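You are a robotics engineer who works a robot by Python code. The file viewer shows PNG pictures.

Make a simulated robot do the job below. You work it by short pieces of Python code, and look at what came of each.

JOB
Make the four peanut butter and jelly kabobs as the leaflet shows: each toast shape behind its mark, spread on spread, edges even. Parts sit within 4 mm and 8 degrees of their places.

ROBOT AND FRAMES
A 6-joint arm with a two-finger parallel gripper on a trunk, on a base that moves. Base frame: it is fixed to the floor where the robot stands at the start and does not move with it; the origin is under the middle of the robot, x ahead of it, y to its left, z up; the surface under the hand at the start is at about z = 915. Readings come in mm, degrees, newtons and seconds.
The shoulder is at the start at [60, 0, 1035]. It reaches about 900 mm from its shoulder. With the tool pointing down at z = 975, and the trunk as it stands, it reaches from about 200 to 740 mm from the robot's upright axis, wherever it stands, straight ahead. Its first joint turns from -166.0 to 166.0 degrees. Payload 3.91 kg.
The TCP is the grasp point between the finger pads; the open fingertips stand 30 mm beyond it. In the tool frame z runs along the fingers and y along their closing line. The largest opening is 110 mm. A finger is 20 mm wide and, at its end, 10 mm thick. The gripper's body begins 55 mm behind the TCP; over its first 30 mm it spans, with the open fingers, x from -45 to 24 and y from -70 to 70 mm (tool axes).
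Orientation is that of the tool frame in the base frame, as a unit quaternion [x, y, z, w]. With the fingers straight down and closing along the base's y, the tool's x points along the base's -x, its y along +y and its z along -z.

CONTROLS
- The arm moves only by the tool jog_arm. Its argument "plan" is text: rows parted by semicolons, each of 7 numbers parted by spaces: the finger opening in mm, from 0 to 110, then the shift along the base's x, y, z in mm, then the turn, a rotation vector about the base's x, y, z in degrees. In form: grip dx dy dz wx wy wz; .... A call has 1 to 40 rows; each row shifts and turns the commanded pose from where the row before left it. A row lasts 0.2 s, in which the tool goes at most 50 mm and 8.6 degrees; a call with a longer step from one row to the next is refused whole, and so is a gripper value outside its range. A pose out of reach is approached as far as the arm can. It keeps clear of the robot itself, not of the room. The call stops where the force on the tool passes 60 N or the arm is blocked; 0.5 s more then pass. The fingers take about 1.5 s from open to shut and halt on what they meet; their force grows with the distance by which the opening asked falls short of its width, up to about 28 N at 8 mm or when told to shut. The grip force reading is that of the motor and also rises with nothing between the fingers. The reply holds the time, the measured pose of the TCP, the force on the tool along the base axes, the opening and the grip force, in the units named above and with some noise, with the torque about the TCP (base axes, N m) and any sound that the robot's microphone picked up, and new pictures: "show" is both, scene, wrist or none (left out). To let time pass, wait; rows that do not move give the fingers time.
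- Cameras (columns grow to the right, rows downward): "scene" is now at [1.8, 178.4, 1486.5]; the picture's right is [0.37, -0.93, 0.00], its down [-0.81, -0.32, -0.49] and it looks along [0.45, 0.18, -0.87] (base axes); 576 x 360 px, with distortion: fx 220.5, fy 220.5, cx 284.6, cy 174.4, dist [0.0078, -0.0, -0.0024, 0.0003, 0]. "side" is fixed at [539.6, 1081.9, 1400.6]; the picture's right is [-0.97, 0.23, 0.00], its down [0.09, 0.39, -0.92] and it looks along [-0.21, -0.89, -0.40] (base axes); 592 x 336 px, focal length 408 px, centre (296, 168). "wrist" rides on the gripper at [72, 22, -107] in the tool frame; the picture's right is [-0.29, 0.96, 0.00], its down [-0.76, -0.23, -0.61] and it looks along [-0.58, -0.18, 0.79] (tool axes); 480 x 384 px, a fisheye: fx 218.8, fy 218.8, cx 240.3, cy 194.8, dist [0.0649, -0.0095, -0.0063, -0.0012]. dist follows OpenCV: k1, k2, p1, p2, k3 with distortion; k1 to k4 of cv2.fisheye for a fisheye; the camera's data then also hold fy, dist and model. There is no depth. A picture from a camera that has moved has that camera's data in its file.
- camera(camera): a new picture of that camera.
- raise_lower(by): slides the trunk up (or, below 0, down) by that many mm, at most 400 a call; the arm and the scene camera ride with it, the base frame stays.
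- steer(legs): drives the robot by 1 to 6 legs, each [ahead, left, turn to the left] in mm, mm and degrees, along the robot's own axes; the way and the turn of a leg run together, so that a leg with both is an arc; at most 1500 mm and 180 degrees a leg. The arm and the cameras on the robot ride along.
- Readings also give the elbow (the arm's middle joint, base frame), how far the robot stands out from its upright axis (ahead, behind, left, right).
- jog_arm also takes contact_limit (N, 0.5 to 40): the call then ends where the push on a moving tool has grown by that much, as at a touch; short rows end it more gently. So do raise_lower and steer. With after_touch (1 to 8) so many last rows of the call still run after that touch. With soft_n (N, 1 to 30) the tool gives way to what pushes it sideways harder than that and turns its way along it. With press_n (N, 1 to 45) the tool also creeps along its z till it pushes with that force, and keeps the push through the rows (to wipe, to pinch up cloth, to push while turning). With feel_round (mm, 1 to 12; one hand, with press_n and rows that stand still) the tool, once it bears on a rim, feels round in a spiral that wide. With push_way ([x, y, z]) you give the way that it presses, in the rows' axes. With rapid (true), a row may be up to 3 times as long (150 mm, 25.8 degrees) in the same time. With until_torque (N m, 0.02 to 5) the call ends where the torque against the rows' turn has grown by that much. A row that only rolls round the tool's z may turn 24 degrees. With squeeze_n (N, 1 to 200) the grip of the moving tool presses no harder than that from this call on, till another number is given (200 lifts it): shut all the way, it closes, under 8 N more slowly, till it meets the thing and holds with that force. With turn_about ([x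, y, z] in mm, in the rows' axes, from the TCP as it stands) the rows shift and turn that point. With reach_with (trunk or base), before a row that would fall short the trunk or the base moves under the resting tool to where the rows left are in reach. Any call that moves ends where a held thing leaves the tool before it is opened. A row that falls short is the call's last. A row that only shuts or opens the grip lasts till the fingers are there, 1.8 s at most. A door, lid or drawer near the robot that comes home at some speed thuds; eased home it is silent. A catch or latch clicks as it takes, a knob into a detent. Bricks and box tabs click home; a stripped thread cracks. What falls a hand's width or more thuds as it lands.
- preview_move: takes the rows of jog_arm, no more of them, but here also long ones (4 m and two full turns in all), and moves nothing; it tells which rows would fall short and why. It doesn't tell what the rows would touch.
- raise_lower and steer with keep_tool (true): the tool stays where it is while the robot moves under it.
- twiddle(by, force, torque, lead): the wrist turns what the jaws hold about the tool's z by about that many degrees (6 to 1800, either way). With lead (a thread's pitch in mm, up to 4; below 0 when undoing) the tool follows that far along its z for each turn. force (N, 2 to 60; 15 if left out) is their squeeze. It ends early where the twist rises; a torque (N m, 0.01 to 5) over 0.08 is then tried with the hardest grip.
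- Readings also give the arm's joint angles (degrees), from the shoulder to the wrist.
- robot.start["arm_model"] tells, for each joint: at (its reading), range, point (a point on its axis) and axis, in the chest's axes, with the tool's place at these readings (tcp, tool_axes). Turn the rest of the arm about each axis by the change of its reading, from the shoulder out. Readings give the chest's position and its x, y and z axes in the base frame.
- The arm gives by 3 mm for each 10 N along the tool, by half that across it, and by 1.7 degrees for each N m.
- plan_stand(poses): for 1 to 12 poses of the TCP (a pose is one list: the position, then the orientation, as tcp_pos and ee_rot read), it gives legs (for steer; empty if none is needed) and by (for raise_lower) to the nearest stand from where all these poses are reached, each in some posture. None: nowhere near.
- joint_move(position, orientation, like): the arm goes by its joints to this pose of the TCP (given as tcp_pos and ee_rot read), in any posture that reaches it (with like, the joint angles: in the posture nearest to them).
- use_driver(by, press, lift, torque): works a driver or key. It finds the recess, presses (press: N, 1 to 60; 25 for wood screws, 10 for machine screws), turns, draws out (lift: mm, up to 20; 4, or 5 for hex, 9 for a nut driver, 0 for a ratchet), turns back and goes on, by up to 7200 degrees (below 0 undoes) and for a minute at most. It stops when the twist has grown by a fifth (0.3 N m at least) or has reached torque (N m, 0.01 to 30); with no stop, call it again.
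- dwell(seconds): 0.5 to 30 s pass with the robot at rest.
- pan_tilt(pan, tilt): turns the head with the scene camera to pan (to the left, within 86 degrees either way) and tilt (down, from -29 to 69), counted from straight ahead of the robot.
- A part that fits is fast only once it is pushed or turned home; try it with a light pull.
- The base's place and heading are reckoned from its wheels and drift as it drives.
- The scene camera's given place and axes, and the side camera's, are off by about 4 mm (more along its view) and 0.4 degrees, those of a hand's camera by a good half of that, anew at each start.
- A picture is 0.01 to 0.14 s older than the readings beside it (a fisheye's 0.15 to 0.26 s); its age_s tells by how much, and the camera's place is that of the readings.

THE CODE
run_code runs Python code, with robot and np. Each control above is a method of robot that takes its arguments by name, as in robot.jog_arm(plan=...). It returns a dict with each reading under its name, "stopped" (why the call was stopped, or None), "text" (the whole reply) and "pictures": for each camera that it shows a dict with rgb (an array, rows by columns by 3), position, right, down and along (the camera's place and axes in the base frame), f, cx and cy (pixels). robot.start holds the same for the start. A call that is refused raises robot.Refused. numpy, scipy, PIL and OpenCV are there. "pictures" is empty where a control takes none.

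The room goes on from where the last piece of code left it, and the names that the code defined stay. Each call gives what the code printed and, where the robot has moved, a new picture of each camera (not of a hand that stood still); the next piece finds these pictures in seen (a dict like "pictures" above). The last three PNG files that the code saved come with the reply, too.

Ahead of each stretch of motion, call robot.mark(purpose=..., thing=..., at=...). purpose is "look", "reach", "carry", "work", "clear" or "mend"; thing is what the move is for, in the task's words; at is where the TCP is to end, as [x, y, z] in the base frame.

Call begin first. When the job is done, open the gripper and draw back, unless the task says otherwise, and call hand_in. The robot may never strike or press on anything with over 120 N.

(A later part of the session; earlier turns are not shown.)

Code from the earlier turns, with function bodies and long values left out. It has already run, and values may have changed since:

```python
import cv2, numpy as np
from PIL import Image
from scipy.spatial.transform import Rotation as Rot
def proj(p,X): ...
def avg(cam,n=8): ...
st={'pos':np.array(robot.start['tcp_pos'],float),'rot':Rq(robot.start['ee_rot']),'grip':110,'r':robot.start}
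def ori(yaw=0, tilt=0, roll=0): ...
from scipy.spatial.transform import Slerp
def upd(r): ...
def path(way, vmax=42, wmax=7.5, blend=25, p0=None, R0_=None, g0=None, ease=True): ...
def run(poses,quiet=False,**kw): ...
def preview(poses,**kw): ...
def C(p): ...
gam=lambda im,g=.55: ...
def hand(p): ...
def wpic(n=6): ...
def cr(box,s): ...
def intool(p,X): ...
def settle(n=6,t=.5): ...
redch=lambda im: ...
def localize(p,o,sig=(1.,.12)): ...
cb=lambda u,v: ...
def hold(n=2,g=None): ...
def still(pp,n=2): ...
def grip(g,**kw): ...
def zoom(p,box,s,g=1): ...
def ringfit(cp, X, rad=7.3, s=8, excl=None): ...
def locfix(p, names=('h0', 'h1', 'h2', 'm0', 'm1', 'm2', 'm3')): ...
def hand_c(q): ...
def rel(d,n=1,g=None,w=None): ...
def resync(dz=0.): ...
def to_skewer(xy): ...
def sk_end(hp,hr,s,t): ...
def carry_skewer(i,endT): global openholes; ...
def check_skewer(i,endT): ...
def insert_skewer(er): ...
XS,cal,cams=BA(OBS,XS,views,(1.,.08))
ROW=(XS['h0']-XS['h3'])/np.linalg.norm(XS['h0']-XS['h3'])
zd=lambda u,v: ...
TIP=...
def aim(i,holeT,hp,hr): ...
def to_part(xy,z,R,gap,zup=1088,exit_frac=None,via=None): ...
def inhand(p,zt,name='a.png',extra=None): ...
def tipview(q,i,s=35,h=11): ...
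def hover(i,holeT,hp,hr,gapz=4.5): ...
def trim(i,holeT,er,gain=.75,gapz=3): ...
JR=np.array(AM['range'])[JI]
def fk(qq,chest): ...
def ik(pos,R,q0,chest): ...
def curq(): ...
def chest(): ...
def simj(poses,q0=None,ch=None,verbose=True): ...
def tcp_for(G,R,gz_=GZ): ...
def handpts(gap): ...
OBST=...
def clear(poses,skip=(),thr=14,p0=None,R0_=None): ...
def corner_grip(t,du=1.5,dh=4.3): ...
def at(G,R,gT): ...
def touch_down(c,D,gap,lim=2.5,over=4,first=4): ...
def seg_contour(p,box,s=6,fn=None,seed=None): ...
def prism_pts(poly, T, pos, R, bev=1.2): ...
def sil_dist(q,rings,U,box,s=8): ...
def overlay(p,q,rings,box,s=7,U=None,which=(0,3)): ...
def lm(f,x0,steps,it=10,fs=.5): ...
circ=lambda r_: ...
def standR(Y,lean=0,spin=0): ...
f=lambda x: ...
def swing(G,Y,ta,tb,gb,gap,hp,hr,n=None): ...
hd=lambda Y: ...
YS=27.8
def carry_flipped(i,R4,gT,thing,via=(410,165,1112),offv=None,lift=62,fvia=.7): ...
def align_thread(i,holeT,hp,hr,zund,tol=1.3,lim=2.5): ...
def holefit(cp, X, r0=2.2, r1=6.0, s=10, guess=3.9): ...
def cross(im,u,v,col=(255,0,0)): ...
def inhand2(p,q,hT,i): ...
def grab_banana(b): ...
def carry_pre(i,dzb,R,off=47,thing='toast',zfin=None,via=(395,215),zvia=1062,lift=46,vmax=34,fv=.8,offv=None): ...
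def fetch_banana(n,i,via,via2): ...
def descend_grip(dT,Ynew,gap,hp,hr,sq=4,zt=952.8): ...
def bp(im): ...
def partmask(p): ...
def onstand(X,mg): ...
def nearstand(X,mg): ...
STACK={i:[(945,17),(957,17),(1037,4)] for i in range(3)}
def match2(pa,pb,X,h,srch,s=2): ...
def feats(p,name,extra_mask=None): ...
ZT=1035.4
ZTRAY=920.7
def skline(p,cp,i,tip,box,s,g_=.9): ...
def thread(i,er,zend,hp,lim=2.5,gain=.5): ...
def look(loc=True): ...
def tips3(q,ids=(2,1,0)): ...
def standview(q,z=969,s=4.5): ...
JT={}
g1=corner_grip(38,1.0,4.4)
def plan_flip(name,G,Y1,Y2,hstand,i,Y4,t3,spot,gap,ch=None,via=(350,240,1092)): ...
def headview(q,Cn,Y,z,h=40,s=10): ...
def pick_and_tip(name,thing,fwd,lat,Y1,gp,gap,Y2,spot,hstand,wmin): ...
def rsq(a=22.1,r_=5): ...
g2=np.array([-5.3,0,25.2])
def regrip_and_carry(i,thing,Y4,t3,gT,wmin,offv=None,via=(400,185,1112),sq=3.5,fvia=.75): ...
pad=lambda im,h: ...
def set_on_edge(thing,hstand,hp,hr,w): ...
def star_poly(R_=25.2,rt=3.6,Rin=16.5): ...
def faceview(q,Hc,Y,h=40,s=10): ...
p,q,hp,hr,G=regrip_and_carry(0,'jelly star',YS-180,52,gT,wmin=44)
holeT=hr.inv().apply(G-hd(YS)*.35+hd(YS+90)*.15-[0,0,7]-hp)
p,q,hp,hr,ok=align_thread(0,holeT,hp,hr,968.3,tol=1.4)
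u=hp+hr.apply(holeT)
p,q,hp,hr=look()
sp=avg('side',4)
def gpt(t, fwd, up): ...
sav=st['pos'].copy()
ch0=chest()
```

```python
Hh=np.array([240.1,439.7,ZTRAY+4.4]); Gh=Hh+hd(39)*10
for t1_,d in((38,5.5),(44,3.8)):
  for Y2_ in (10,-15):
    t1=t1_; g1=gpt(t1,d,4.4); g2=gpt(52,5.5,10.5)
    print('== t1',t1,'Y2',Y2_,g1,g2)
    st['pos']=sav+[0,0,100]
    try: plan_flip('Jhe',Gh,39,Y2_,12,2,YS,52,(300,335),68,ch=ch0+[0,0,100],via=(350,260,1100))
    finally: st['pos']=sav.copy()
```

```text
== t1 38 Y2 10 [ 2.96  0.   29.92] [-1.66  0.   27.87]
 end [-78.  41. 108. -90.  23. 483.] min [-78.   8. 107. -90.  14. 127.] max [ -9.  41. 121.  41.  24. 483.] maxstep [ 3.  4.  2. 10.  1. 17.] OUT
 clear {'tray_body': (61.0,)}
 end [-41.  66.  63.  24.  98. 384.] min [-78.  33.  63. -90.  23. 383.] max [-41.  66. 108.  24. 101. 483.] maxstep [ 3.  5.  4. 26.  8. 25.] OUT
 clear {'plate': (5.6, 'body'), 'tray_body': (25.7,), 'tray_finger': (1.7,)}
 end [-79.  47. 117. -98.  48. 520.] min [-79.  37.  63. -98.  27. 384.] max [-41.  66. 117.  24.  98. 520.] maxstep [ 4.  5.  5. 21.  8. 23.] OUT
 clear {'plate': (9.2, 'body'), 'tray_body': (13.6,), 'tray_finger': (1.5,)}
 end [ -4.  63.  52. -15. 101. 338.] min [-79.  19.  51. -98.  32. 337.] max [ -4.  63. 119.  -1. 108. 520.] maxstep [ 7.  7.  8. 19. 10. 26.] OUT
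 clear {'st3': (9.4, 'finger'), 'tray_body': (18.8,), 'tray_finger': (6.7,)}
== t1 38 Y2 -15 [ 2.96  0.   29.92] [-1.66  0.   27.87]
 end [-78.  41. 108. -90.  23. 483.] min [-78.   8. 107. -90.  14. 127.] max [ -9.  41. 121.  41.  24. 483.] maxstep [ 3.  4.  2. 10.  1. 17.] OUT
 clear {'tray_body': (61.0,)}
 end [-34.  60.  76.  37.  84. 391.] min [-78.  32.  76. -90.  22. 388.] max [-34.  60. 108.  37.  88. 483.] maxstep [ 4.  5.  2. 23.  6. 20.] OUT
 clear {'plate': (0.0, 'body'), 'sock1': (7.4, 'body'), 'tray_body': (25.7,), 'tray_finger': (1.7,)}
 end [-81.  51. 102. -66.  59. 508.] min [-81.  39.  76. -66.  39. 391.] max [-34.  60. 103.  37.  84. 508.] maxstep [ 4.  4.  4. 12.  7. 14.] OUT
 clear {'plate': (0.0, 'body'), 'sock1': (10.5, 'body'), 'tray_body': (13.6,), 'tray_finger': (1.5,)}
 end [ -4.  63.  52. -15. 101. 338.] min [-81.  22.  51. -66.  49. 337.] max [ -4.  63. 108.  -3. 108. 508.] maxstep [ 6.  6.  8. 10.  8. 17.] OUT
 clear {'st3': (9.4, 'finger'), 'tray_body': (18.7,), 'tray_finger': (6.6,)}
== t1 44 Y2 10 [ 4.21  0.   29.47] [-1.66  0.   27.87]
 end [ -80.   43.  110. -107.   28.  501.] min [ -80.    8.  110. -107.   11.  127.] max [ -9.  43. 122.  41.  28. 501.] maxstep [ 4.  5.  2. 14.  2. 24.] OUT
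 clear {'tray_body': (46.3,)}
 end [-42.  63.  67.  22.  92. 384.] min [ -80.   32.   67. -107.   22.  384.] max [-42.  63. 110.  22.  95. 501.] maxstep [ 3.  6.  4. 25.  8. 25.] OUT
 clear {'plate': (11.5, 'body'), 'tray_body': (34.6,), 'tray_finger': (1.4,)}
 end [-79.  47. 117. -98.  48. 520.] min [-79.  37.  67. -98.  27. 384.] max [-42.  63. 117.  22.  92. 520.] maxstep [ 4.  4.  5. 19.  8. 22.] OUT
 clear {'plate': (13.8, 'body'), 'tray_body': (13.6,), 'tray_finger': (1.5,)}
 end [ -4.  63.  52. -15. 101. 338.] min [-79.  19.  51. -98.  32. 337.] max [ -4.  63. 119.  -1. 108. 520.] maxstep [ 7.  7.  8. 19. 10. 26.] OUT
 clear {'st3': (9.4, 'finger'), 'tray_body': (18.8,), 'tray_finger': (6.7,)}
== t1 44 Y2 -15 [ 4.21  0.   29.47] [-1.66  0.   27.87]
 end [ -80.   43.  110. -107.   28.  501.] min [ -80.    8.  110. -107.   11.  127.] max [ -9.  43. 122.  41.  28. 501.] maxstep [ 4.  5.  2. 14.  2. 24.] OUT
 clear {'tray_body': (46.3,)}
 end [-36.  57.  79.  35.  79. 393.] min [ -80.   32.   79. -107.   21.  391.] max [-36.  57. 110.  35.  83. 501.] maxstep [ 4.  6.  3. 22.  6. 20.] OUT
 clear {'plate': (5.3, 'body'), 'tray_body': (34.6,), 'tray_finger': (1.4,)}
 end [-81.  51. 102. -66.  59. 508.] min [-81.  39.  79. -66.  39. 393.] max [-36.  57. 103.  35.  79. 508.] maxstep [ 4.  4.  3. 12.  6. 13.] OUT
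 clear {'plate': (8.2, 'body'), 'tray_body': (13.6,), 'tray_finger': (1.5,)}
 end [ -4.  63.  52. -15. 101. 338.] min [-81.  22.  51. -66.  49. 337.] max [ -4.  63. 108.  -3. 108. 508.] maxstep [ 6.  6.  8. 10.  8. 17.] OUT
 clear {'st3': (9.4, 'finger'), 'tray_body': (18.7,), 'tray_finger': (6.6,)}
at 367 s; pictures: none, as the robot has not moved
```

```python
t1=42; g1=gpt(t1,4.3,4.4); g2=gpt(52,5.5,10.5); print(g1,g2)
def heartA(p0,G,Y1,gap,zh=14):
    R1=ori(Y1,t1); a0=at(G,R1,g1)+[0,0,zh]; Ya=YS-180
    way=[(np.array([390,200,1106.]),ori(Ya+(Y1-Ya)*.33,-18),gap),(np.array([305,315,1085.]),ori(Ya+(Y1-Ya)*.70,14),gap),(a0+[8,-12,58],ori(Y1-4,t1-2),gap),(a0,R1,gap)]
    return path(way,p0=p0,blend=22,vmax=42)
def heartD(a3,R3,Y2,gT,offv,ztop=1052.):
    R4=ori(YS,-38); a4=at(np.array([*TIP[2][:2],ztop])+offv,R4,gT); sl=Slerp([0,1],Rot.concatenate([R3,R4]))
    way=[(a3+[0,0,62],R3,0),(np.array([430,205,1108.]),sl(.62),0),(a4+ROW*70+[0,0,30],R4,0),(a4+ROW*16+[0,0,12],R4,0),(a4,R4,0)]
    return [(a3+[0,0,5],R3,0)]+path(way,p0=a3,R0_=R3,g0=0,blend=24,vmax=34),a4,R4
chH=ch0+[0,0,100]; p0=sav+[0,0,100]
ppA=heartA(p0,Gh,39,68); QA=simj(ppA,ch=chH); clear(ppA,skip=('Jhe',),p0=p0); print(len(ppA))
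a0=at(Gh,ori(39,t1),g1); R1=ori(39,t1)
for spot,Y2_ in (((265,375),0),((270,360),-10),((255,400),-10),((250,420),-20),((275,345),10),((245,430),-5)):
    print('==',spot,Y2_)
    R2=ori(Y2_,t1-90); sp_=np.array([*spot,ZTRAY+12]); a1=at(sp_,R2,g1)
    ppB=path([(a0+[0,0,62],R1,0),(a1+[0,0,50],R2,0),(a1,R2,0)],p0=a0,R0_=R1,g0=0,blend=22); Q=simj(ppB,QA[-1],chH); clear(ppB,skip=('Jhe',),p0=a0,R0_=R1,thr=25)
    ppC=[(at(sp_,ori(Y2_,t),g1+(g2-g1)*f),ori(Y2_,t),68) for f,t in zip(np.linspace(0,1,15)[1:],np.linspace(t1-90,52,15)[1:])]
    Q=simj(ppC,Q[-1],chH); clear(ppC,skip=('Jhe',),p0=a1,R0_=R2,thr=25)
    ppD,a4,R4=heartD(ppC[-1][0],ppC[-1][1],Y2_,g2+[-7.9,0,-6.2],hd(YS)*34+ROW*14); Q=simj(ppD,Q[-1],chH); clear(ppD,skip=('Jhe',),p0=ppC[-1][0],R0_=ppC[-1][1],thr=25)
```

```text
[ 3.86  0.   29.61] [-1.66  0.   27.87]
 end [ -79.   42.  109. -102.   26.  136.] min [ -79.   10.   98. -102.   18.   86.] max [ -9.  42. 120.  40.  57. 136.] maxstep [ 4.  5.  2. 15.  5. 13.] 
 clear {'tray_body': (51.2,)}
30
== (265, 375) 0
 end [-45.  62.  70.  31.  87.  32.] min [ -79.   33.   70. -102.   23.   30.] max [-45.  62. 109.  31.  90. 136.] maxstep [ 3.  6.  3. 23.  7. 21.] 
 clear {'plate': (19.9, 'body'), 'tray_body': (31.6,), 'tray_finger': (1.4,)}
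 end [-87.  50. 105. -74.  55. 149.] min [-87.  40.  70. -74.  37.  32.] max [-45.  62. 105.  31.  87. 149.] maxstep [ 4.  4.  4. 13.  7. 15.] 
 clear {'plate': (22.9, 'body'), 'r2': (8.8, 'body'), 'tray_body': (13.6,), 'tray_finger': (1.5,)}
 end [ -6.  60.  44. -14. 112. -23.] min [-87.  22.  44. -74.  41. -23.] max [ -6.  60. 110.  -4. 113. 149.] maxstep [ 8.  6.  8. 13.  9. 20.] 
 clear {'r2': (10.0, 'body'), 'tray_body': (14.8,), 'tray_finger': (2.8,)}
== (270, 360) -10
 end [-41.  59.  77.  36.  81.  33.] min [ -79.   32.   77. -102.   22.   32.] max [-41.  59. 109.  36.  84. 136.] maxstep [ 3.  6.  3. 22.  6. 20.] 
 clear {'plate': (13.2, 'body'), 'tray_body': (31.6,), 'tray_finger': (1.4,)}
 end [-86.  51. 101. -66.  59. 148.] min [-86.  39.  77. -66.  39.  33.] max [-41.  59. 102.  36.  81. 148.] maxstep [ 4.  4.  3. 12.  6. 13.] 
 clear {'plate': (16.2, 'body'), 'r2': (8.7, 'body'), 'tray_body': (13.6,), 'tray_finger': (1.5,)}
 end [ -6.  60.  44. -14. 112. -23.] min [-86.  23.  44. -66.  47. -23.] max [ -6.  60. 107.  -4. 113. 148.] maxstep [ 7.  6.  8. 11.  8. 19.] 
 clear {'r2': (10.0, 'body'), 'tray_body': (14.8,), 'tray_finger': (2.8,)}
== (255, 400) -10
 end [-45.  60.  73.  38.  81.  37.] min [ -79.   33.   73. -102.   22.   35.] max [-45.  60. 109.  38.  84. 136.] maxstep [ 3.  6.  3. 22.  6. 19.] 
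 clear {'plate': (18.4, 'body'), 'tray_body': (31.6,), 'tray_finger': (1.4,)}
 end [-88.  54.  93. -61.  63. 143.] min [-88.  42.  73. -61.  43.  37.] max [-45.  60.  95.  38.  81. 143.] maxstep [ 4.  4.  3. 11.  6. 12.] 
 clear {'plate': (21.6, 'body'), 'tray_body': (13.6,), 'tray_finger': (1.5,)}
 end [ -6.  60.  44. -14. 112. -23.] min [-88.  24.  44. -61.  49. -23.] max [ -6.  60. 103.  -4. 113. 143.] maxstep [ 7.  6.  8.  9.  8. 16.] 
 clear {'tray_body': (14.8,), 'tray_finger': (2.8,)}
== (250, 420) -20
 end [-45.  59.  77.  44.  75.  41.] min [ -79.   33.   77. -102.   22.   39.] max [-45.  59. 109.  44.  77. 136.] maxstep [ 3.  6.  2. 20.  5. 17.] 
 clear {'plate': (16.1, 'body'), 'tray_body': (31.6,), 'tray_finger': (1.4,)}
 end [-88.  58.  82. -52.  71. 140.] min [-88.  45.  77. -52.  47.  41.] max [-45.  59.  88.  44.  75. 140.] maxstep [ 4.  3.  2. 10.  6. 10.] 
 clear {'plate': (19.4, 'body'), 'tray_body': (13.6,), 'tray_finger': (1.5,)}
 end [ -6.  60.  44. -14. 112. -23.] min [-88.  26.  44. -52.  56. -23.] max [ -6.  60.  98.  -5. 113. 140.] maxstep [ 7.  6.  8.  7.  8. 15.] 
 clear {'tray_body': (14.8,), 'tray_finger': (2.8,)}
== (275, 345) 10
 end [-44.  62.  69.  25.  91.  25.] min [ -79.   33.   69. -102.   22.   25.] max [-44.  62. 109.  25.  95. 136.] maxstep [ 3.  6.  4. 24.  7. 24.] 
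 clear {'plate': (24.6, 'body'), 'sock1': (18.4, 'body'), 'tray_body': (31.6,), 'tray_finger': (1.4,)}
 end [-84.  47. 116. -92.  49. 158.] min [-84.  37.  69. -92.  29.  25.] max [-44.  62. 116.  25.  91. 158.] maxstep [ 4.  4.  5. 18.  8. 20.] 
 clear {'r2': (17.5, 'body'), 'sock1': (20.7, 'body'), 'tray_body': (13.6,), 'tray_finger': (1.5,)}
 end [ -6.  60.  44. -14. 112. -23.] min [-84.  19.  44. -92.  33. -23.] max [ -6.  60. 118.  -3. 113. 158.] maxstep [ 8.  6.  8. 19. 10. 26.] 
 clear {'r2': (18.1, 'body'), 'tray_body': (14.8,), 'tray_finger': (2.8,)}
== (245, 430) -5
 end [-49.  63.  66.  37.  85.  39.] min [ -79.   34.   66. -102.   23.   36.] max [-49.  63. 109.  37.  88. 136.] maxstep [ 2.  6.  3. 22.  6. 20.] 
 clear {'tray_body': (31.6,), 'tray_finger': (1.4,)}
 end [-90.  55.  90. -63.  62. 140.] min [-90.  45.  66. -63.  45.  39.] max [-49.  63.  92.  37.  85. 140.] maxstep [ 4.  4.  3. 11.  6. 11.] 
 clear {'r3': (24.8, 'finger'), 'tray_body': (13.6,), 'tray_finger': (1.5,)}
 end [ -6.  60.  44. -14. 112. -23.] min [-90.  24.  44. -63.  47. -23.] max [ -6.  60. 103.  -4. 113. 140.] maxstep [ 7.  6.  8.  9.  8. 15.] 
 clear {'tray_body': (14.8,), 'tray_finger': (2.8,)}
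at 367 s; pictures: none, as the robot has not moved
```

```python
robot.mark(purpose='clear',thing='jelly star',at=(st['pos']+[0,0,105]).tolist())
z0=st['mpos'][2]
r=robot.raise_lower(by=105); upd(r); print(r['text'])
st['pos']=st['pos']+[0,0,105]
print(st['mpos']-st['pos'],(st['mrot']*st['rot'].inv()).as_rotvec(degrees=True))
ppA=heartA(st['pos'].copy(),Gh,39,68); QA=simj(ppA); clear(ppA,skip=('Jhe',)); r=preview(ppA)
```

```text
clock: 368.7
tcp_pos: [441.3, 103.8, 1105.1]
ee_rot: [0.917, 0.227, 0.318, -0.078]
ft_force: [-0.5, 0.7, -0.9]
torque: [0.01, 0.01, 0.0]
finger_gap: 65.0
grip_force: 0.1
joint angles: [-9.5, 9.6, 0.0, 119.5, 38.7, 17.9, 128.1]
elbow: [93.7, 5.6, 1502.0]
trunk travel left (down, up): [-580.0, 10.0]
robot x, y, heading: [-0.5, -0.1, -0.0]
stands out: [484.0, 296.0, 296.0, 296.0]
chest position: [0.8, 0.2, 1137.3]
chest axes: [[1.0, 0.0, -0.0002], [0.0, 1.0, -0.0006], [0.0002, 0.0006, 1.0]]
head pan, tilt: [21.4, 60.9]
[-2.01  0.96 -1.2 ] [ 0.04 -0.24 -0.02]
 end [ -79.   43.  109. -103.   26.  136.] min [ -79.   10.   99. -103.   18.   86.] max [-10.  43. 120.  39.  56. 136.] maxstep [ 4.  5.  2. 15.  4. 13.] 
 clear {'tray_body': (51.2,)}
every row is in reach
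at 369 s; pictures: scene, wrist, side
```

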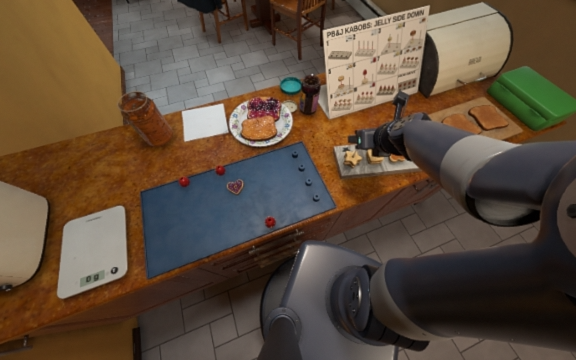

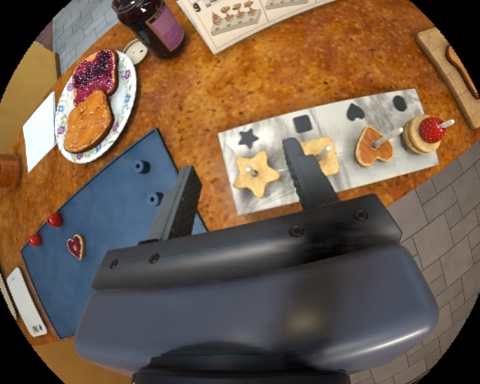

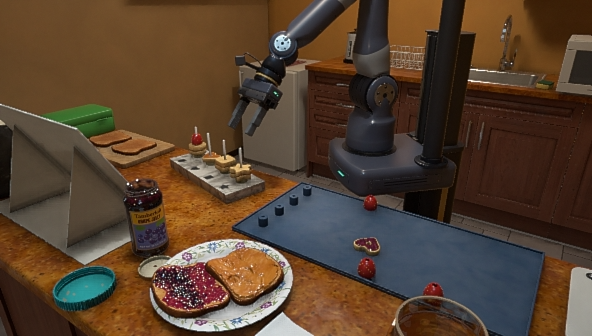

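```python
pS,qS,hp,hr=look()
robot.mark(purpose='reach',thing='jelly heart',at=at(Gh,ori(39,t1),g1).tolist())
r=run(still(ppA,3))
p,q,hp,hr=look()
gp=hp+hr.apply(g1); print('grip point',gp,'wanted',Gh)
Image.fromarray(np.hstack([cross(headview(q,Hh,39,932.6),400,400),cv2.resize(zoom(p,(170,80,310,220),6,.8),(800,800))])).save('a.png')
```

```text
loc n 58 shift [-0.52 -1.48 -0.37] rot [-0.05  0.   -0.02] med px 1.0 -> 0.05
n 58 hand [ 443.72  103.21 1104.62] [-0.02 -0.28 -0.12] cmd [ 443.31  102.84 1106.3 ]
t 375.3 pos [233.2, 437.3, 965.0] F [-0.5, 0.0, 0.4] T [-0.01, 0.0, 0.0] gap 67.9 gf 0.1 stop None J [-79.0, 42.1, 0.0, 109.5, -102.9, 25.7, 136.5]
  | mean force: [-0.17, 0.39, 0.15]
  | joints allow a turn about the tool's z of: [30.0, -310.0]
  err [-1.5   1.97  1.31] [0.15 0.41 0.03]
n 0 hand [232.96 437.02 964.51] [0.07 0.5  0.12] cmd [234.7  435.33 963.69]
grip point [245.89 447.74 939.82] wanted [247.87 445.99 925.1 ]
at 375 s; pictures: scene, wrist, side, a.png
```

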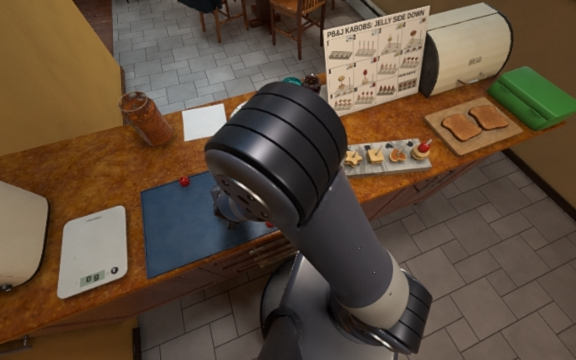

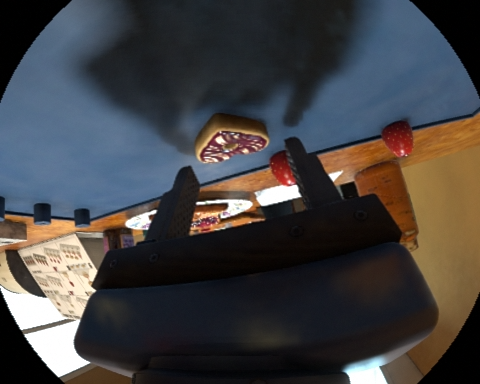

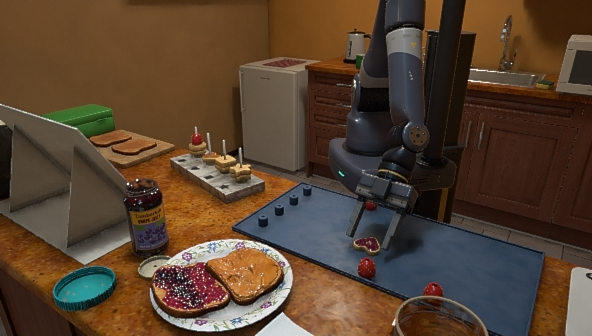

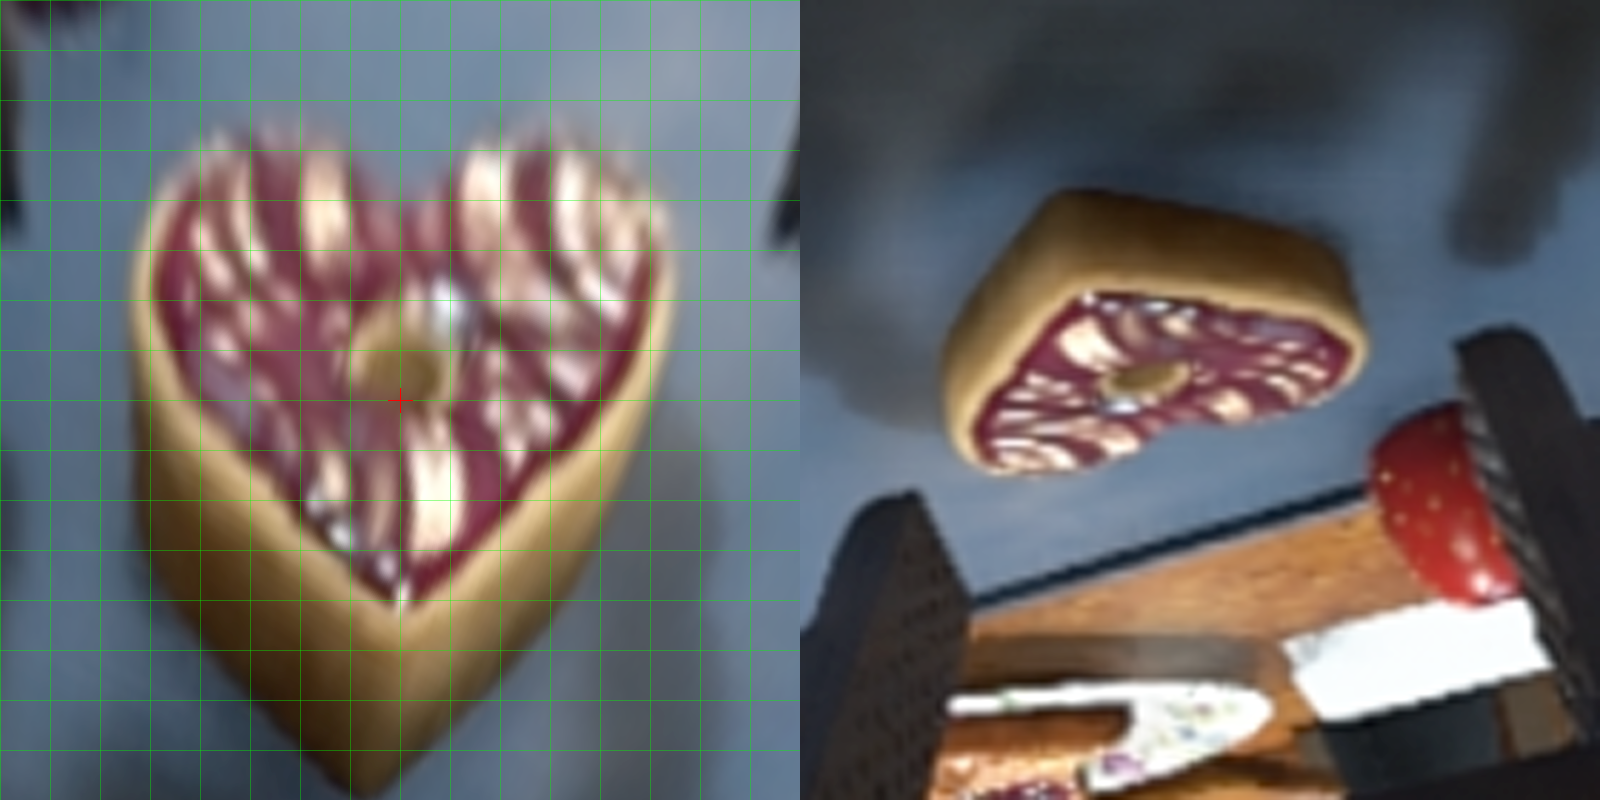

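```python
sp=avg('side',8); qs=C(sp)
half=np.array([(-27,0),(-25,3),(-18,10),(-10,17.5),(-3,23),(3,25.8),(9,26.7),(14,25.3),(18.5,21.5),(21.5,16),(22,12),(21,7),(17.5,2.5),(15,0)])
hpoly=np.vstack([half,half[-2:0:-1]*[1,-1]])
def hring(Hc,Y,z,k=1.): return np.array([[*(np.array([Hc[0],Hc[1],0])+hd(Y)*a*k+hd(Y+90)*b*k)[:2],z] for a,b in hpoly])
def draw(im,qq,box,s,P,col,closed=True): cv2.polylines(im,[np.round(((proj(qq,np.array(P))-np.array(box[:2])+.5)*s-.5)*16).astype(np.int32)],closed,col,1,cv2.LINE_AA,4)
def fingers(im,qq,box,s,hp,hr,gap):
    for sg in(-1,1):
        for y in (0,10): draw(im,qq,box,s,hp+hr.apply([[-10,sg*(gap/2+y),5],[-10,sg*(gap/2+y),30],[10,sg*(gap/2+y),30],[10,sg*(gap/2+y),5]]),(255,255,0),False)
box=(340,215,400,265); s=15; im=zoom(sp,box,s,.7).copy()
draw(im,qs,box,s,hring(Hh,39,931.6),(0,255,0)); draw(im,qs,box,s,hring(Hh,39,921.9),(0,255,255)); fingers(im,qs,box,s,hp,hr,68)
box2=(180,100,305,225); s2=6; im2=zoom(p,box2,s2,.7).copy()
draw(im2,q,box2,s2,hring(Hh,39,931.6),(0,255,0)); draw(im2,q,box2,s2,hring(Hh,39,921.9),(0,255,255)); fingers(im2,q,box2,s2,hp,hr,68)
Image.fromarray(np.hstack([im,im2])).save('a.png')
```

```text
at 375 s; pictures: a.png
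```

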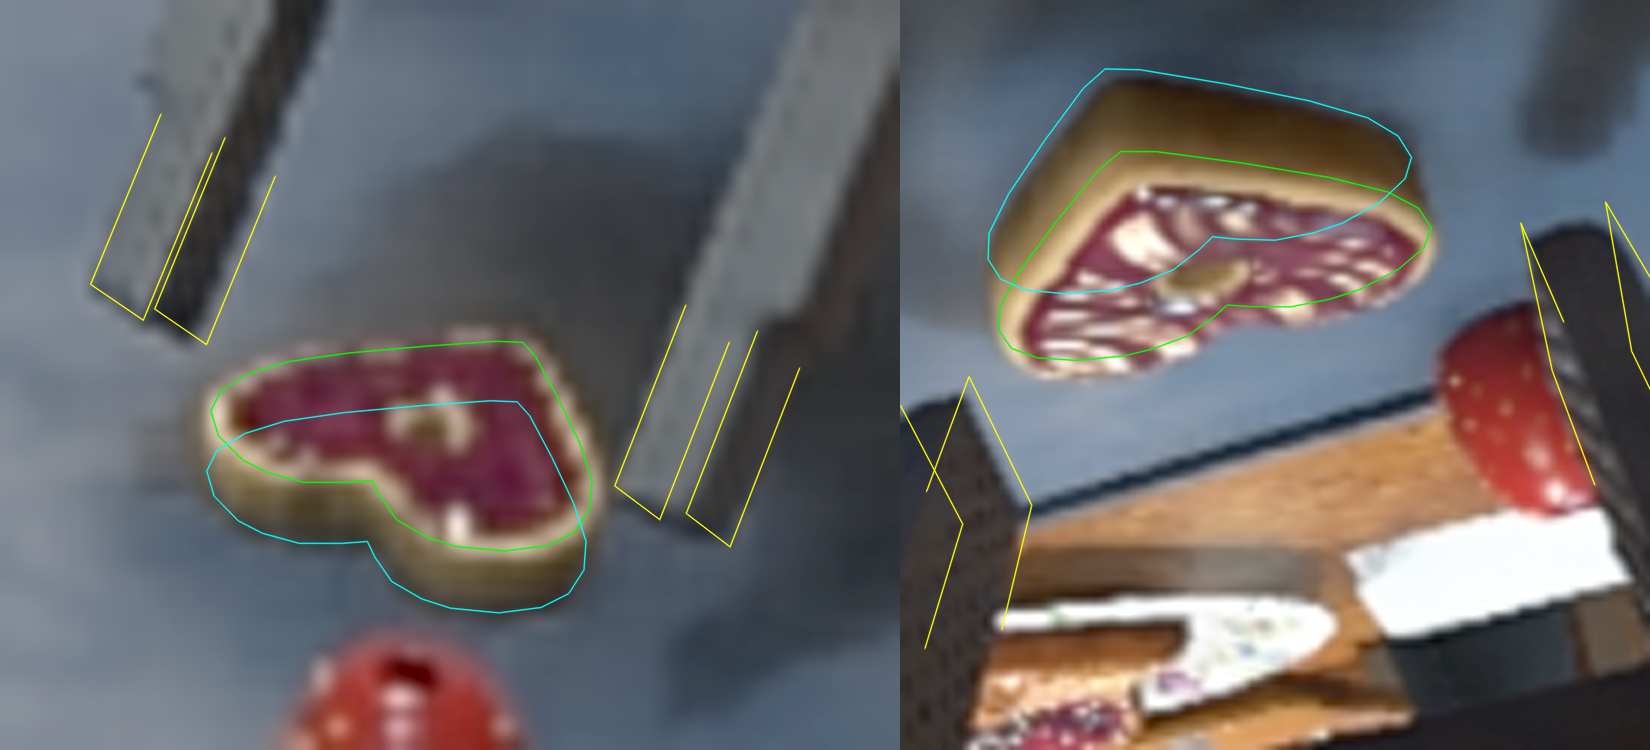

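```python
Y2=-8; spot=(252,405)
pk,p,q,hp,hr=pick_and_tip('Jhe','jelly heart',-0.1,-2.7,39,gp,68,Y2,spot,12,44)
print(pk['gap'])
sp=avg('side',6); qs=C(sp)
u=proj(qs,np.array([hp+hr.apply(g1)]))[0].round().astype(int); box=(u[0]-35,u[1]-35,u[0]+35,u[1]+25); s=14
im=zoom(sp,box,s,.7).copy(); fingers(im,qs,box,s,hp,hr,pk['gap']); Image.fromarray(im).save('b.png')
```

```text
touch True went 13.600000000000023 of 14.719111230791214 F [0.0, -0.9, 0.3]
t 379.8 pos [234.8, 435.6, 951.0] F [0.9, -0.3, 0.8] T [0.02, -0.02, 0.01] gap 47.7 gf 2.8 stop None J [-78.8, 44.1, 0.0, 109.5, -106.8, 26.4, 140.3]
  | mean force: [0.01, -0.08, 0.67]
  | joints allow a turn about the tool's z of: [30.0, -310.0]
  err [-1.53  2.43 -1.6 ] [-0.23  0.28  0.12]
n 0 hand [235.87 435.56 950.52] [-0.29  0.23  0.18] cmd [236.33 433.17 952.6 ]
 clear {'tray_body': (41.4,), 'tray_finger': (4.2,)}
t 384.7 pos [275.4, 403.5, 957.9] F [-0.5, -0.6, -0.4] T [0.02, -0.02, 0.0] gap 47.2 gf 2.0 stop None J [-46.1, 59.8, 0.0, 72.7, 37.6, 82.1, 37.0]
  | mean force: [-0.1, 0.13, -0.16]
  | joints allow a turn about the tool's z of: [130.0, -210.0]
  err [-0.95  1.92 -1.74] [ 0.16 -0.12 -0.36]
loc n 4 shift [-0.76  0.16 -0.5 ] rot [ 0.04 -0.02 -0.  ] med px 1.14 -> 0.06
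n 4 hand [275.8  404.13 958.76] [ 0.21 -0.08 -0.44] cmd [276.35 401.58 959.64]
grip point [251.51 407.8  941.8 ]
47.7
at 385 s; pictures: scene, wrist, side, a.png, b.png
```

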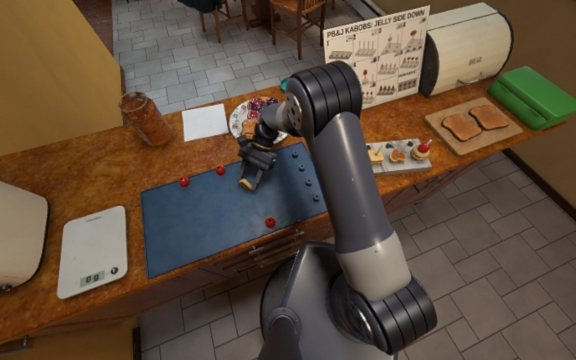

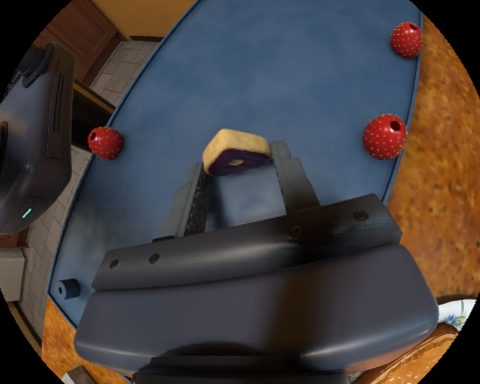

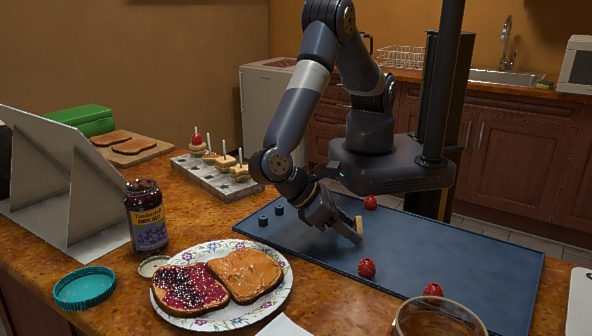

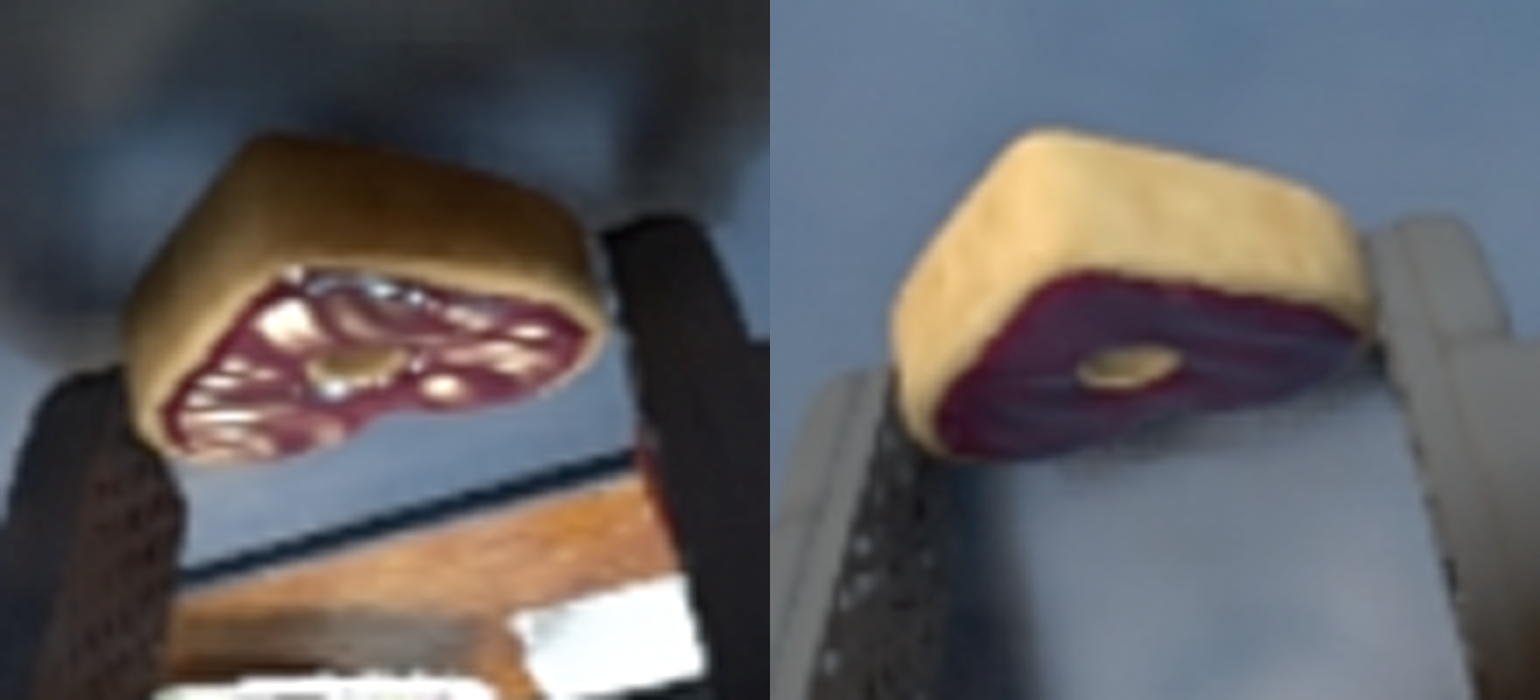

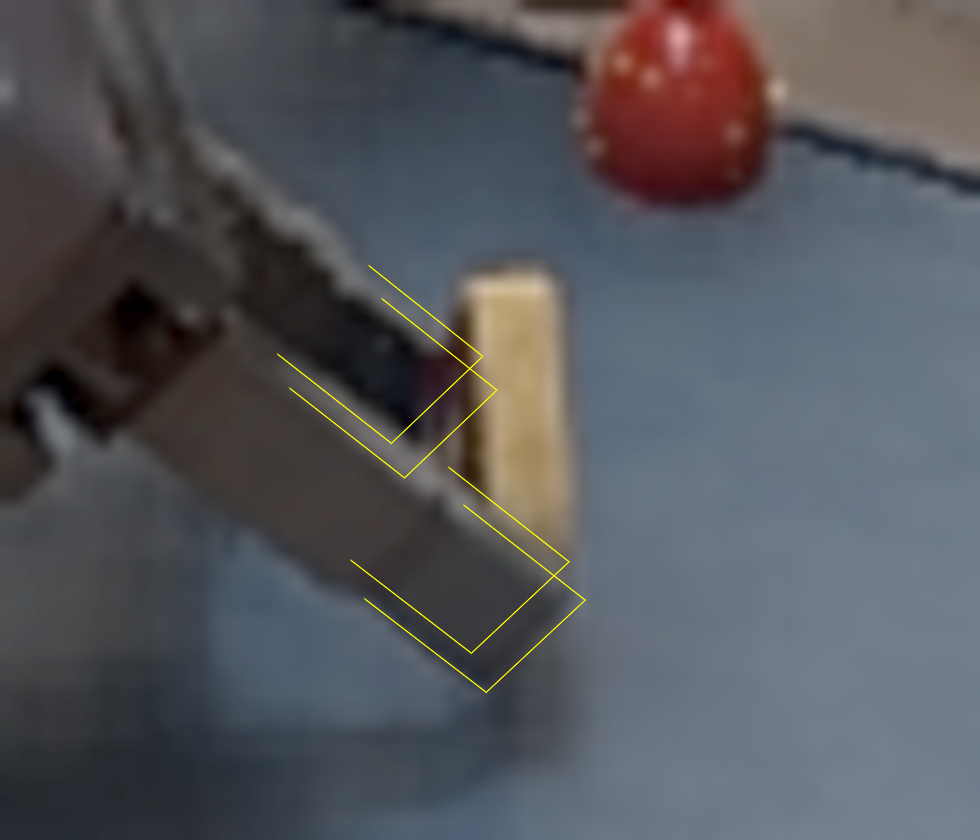

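```python
gp=hp+hr.apply(g1)
def hstandring(Gc,Y,off): # heart standing on its lobes, grip line through Gc, off along hd(Y)
    return np.array([np.array(Gc)+[0,0,10-a]+hd(Y+90)*b+hd(Y)*off for a,b in hpoly])
im=zoom(sp,box,s,.7).copy()
draw(im,qs,box,s,hstandring(gp,Y2,-4.8),(0,255,255)); draw(im,qs,box,s,hstandring(gp,Y2,4.8),(0,255,0))
box2=(185,110,295,204); s2=9; im2=zoom(p,box2,s2,.7).copy()
draw(im2,q,box2,s2,hstandring(gp,Y2,-4.8),(0,255,255)); draw(im2,q,box2,s2,hstandring(gp,Y2,4.8),(0,255,0))
Image.fromarray(np.hstack([im,im2[:840]])).save('a.png')
```

```text
at 385 s; pictures: a.png
```

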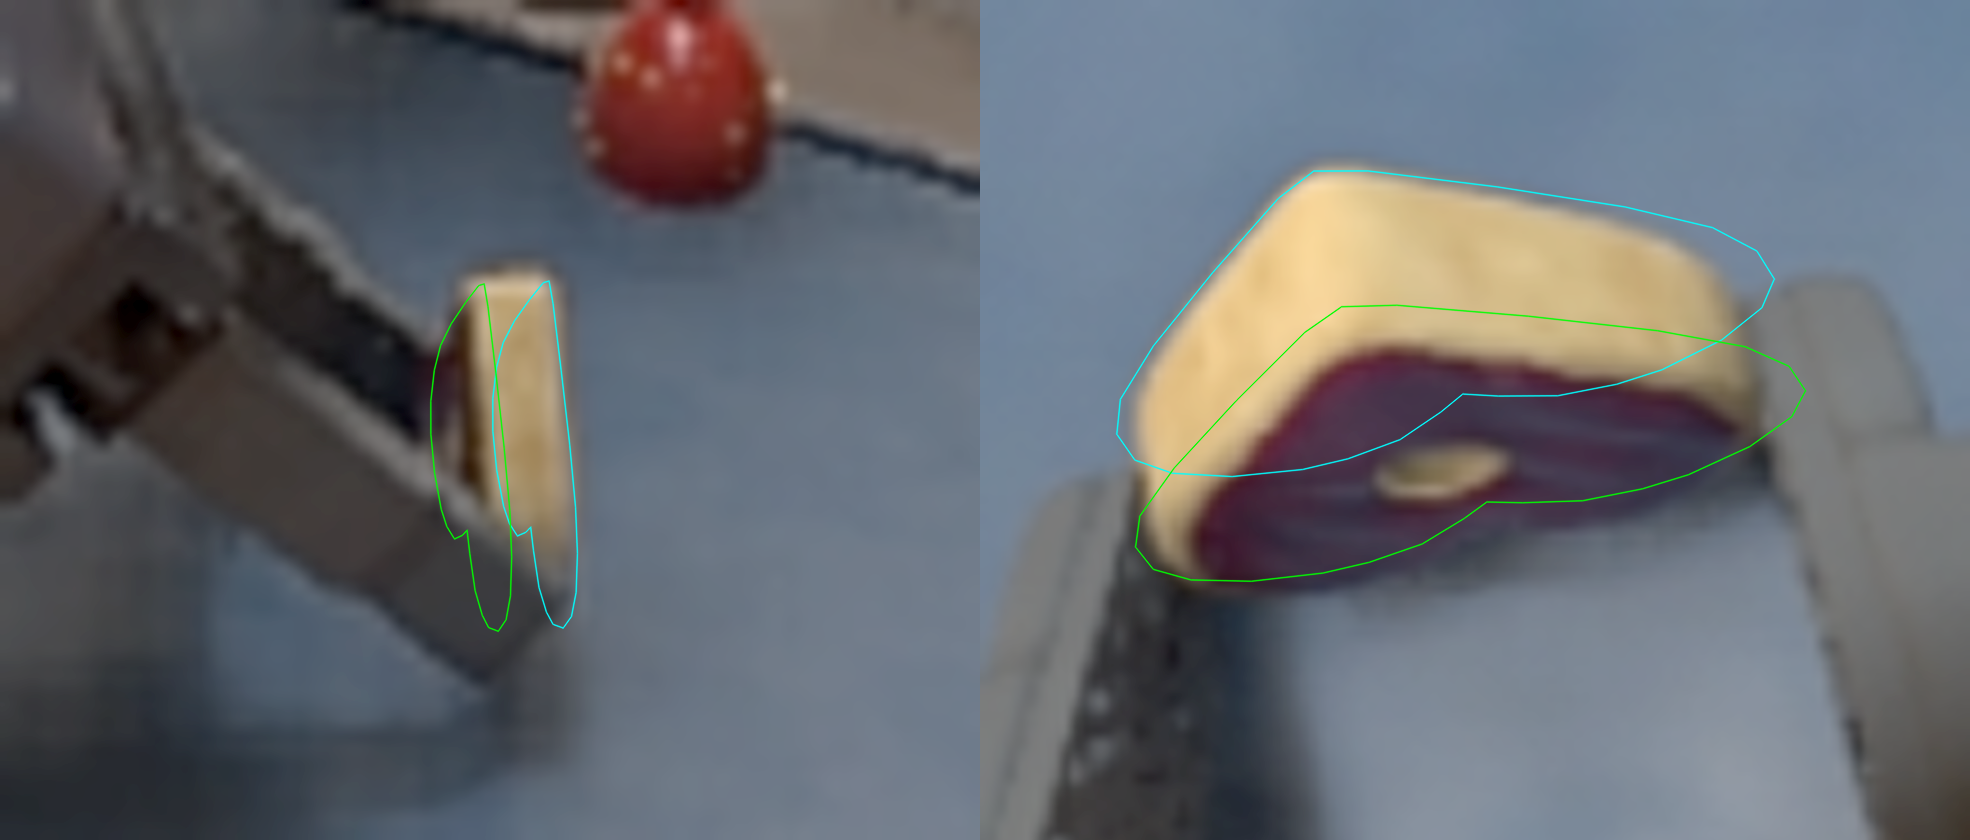

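```python
p,q,hp,hr=set_on_edge('jelly heart',12,hp,hr,52)
gp=hp+hr.apply(g1); Gs=np.array([gp[0],gp[1],ZTRAY+12])
sp=avg('side',6); qs=C(sp)
im=zoom(sp,box,s,.7).copy()
draw(im,qs,box,s,hstandring(Gs,Y2,-4.8),(0,255,255)); draw(im,qs,box,s,hstandring(Gs,Y2,4.8),(0,255,0))
im2=zoom(p,box2,s2,.7).copy()
draw(im2,q,box2,s2,hstandring(Gs,Y2,-4.8),(0,255,255)); draw(im2,q,box2,s2,hstandring(Gs,Y2,4.8),(0,255,0))
Image.fromarray(np.hstack([im,im2[:840]])).save('a.png')
```

```text
touch True went 9.399999999999977 of 9.096060807228127 F [0.3, 0.7, 0.0]
n 2 hand [276.07 401.97 949.04] [ 0.14 -0.03 -0.43] cmd [276.35 401.58 948.5 ]
grip height 11.394348738836698
n 2 hand [274.43 402.57 950.77] [ 0.22  0.24 -0.37] cmd [276.35 401.58 948.5 ]
grip point [250.03 406.21 933.94]
at 389 s; pictures: scene, wrist, side, a.png
```

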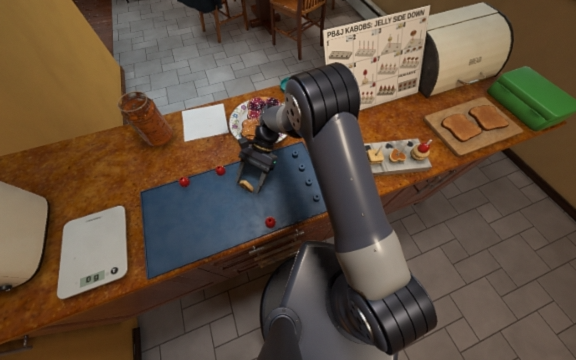

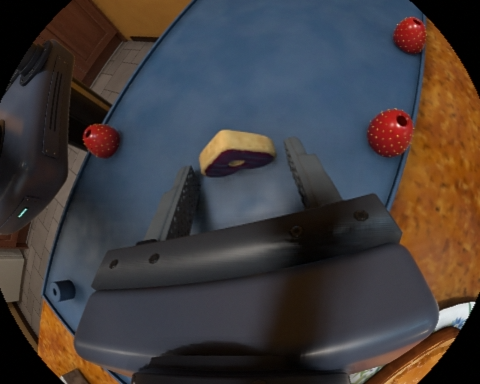

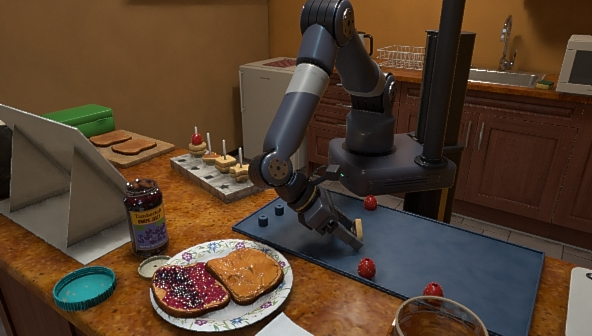

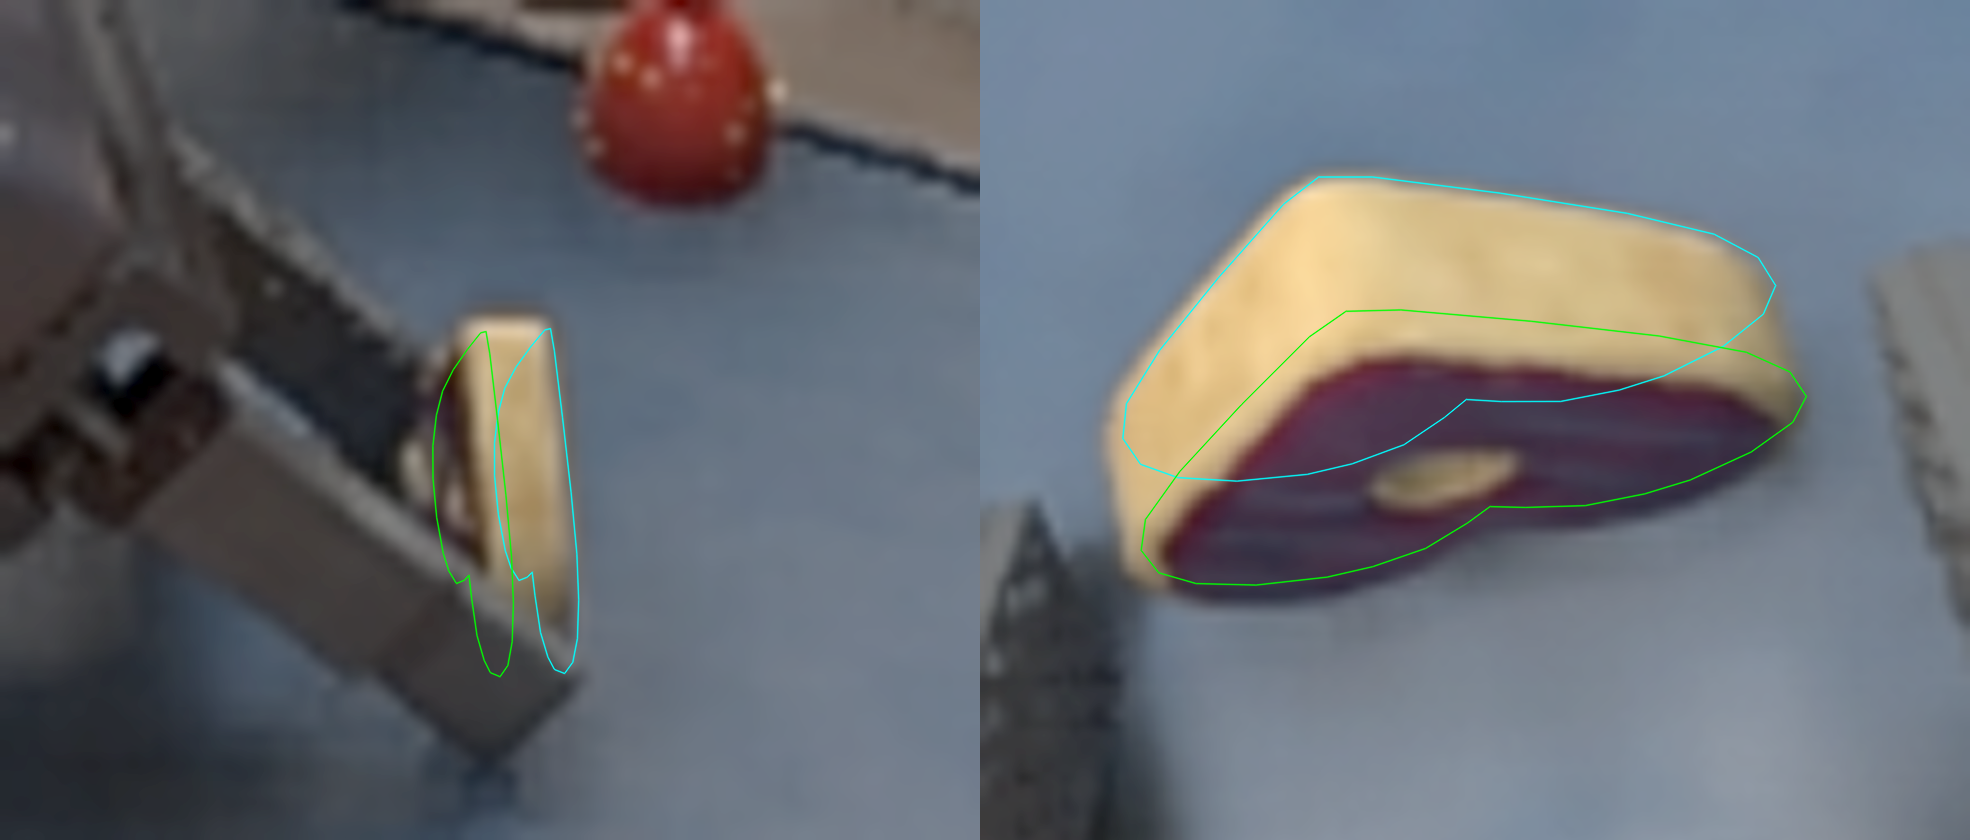

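```python
Gs=Gs+hd(Y2)*.7
pp=swing(Gs+[0,0,1.0],Y2,t1-90,52,g2,70,hp,hr)
n=len(pp); pp=[(P_+[0,0,1.5+4*np.sin(np.pi*(k+1)/n)**.6 if k<n-1 else 1.5],R_,g_) for k,(P_,R_,g_) in enumerate(pp)]
simj(pp); clear(pp,thr=30); r=preview(pp)
assert 'every row' in r['text']
robot.mark(purpose='reach',thing='jelly heart',at=pp[-1][0].tolist())
r=run(still(pp,3))
p,q,hp,hr=look()
print('G in tool',hr.inv().apply(Gs-hp),'want',g2,'corner height',(hp+hr.apply([10,0,30]))[2]-ZTRAY)
Hs=Gs+[0,0,10]
sp=avg('side',6); qs=C(sp)
im=zoom(sp,box,s,.7).copy()
draw(im,qs,box,s,hstandring(Gs,Y2,-4.8),(0,255,255)); draw(im,qs,box,s,hstandring(Gs,Y2,4.8),(0,255,0)); fingers(im,qs,box,s,hp,hr,70)
Image.fromarray(np.hstack([faceview(q,Hs,Y2),im[:800]])).save('a.png')
```

```text
end [-89.  54.  93. -62.  62. 143.] min [-89.  42.  73. -62.  44.  36.] max [-46.  61.  95.  38.  82. 143.] maxstep [ 4.  4.  3. 11.  6. 12.] 
 clear {'plate': (24.2, 'body'), 'tray_body': (14.9,), 'tray_finger': (1.2,)}
every row is in reach
t 393.0 pos [227.8, 409.5, 951.5] F [0.6, 0.9, -0.6] T [-0.01, -0.02, 0.04] gap 70.5 gf 0.1 stop None J [-88.9, 53.3, 0.0, 94.0, -62.1, 61.7, 142.5]
  | mean force: [0.11, 0.02, 0.12]
  | joints allow a turn about the tool's z of: [30.0, -310.0]
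  err [-1.13  0.68  1.58] [0.05 0.3  0.1 ]
n 0 hand [228.42 410.08 950.82] [0.07 0.34 0.17] cmd [228.93 408.82 949.92]
G in tool [ 0.16 -0.89 28.99] want [-1.66  0.   27.87] corner height 3.6607438111720967
at 393 s; pictures: scene, wrist, side, a.png
```

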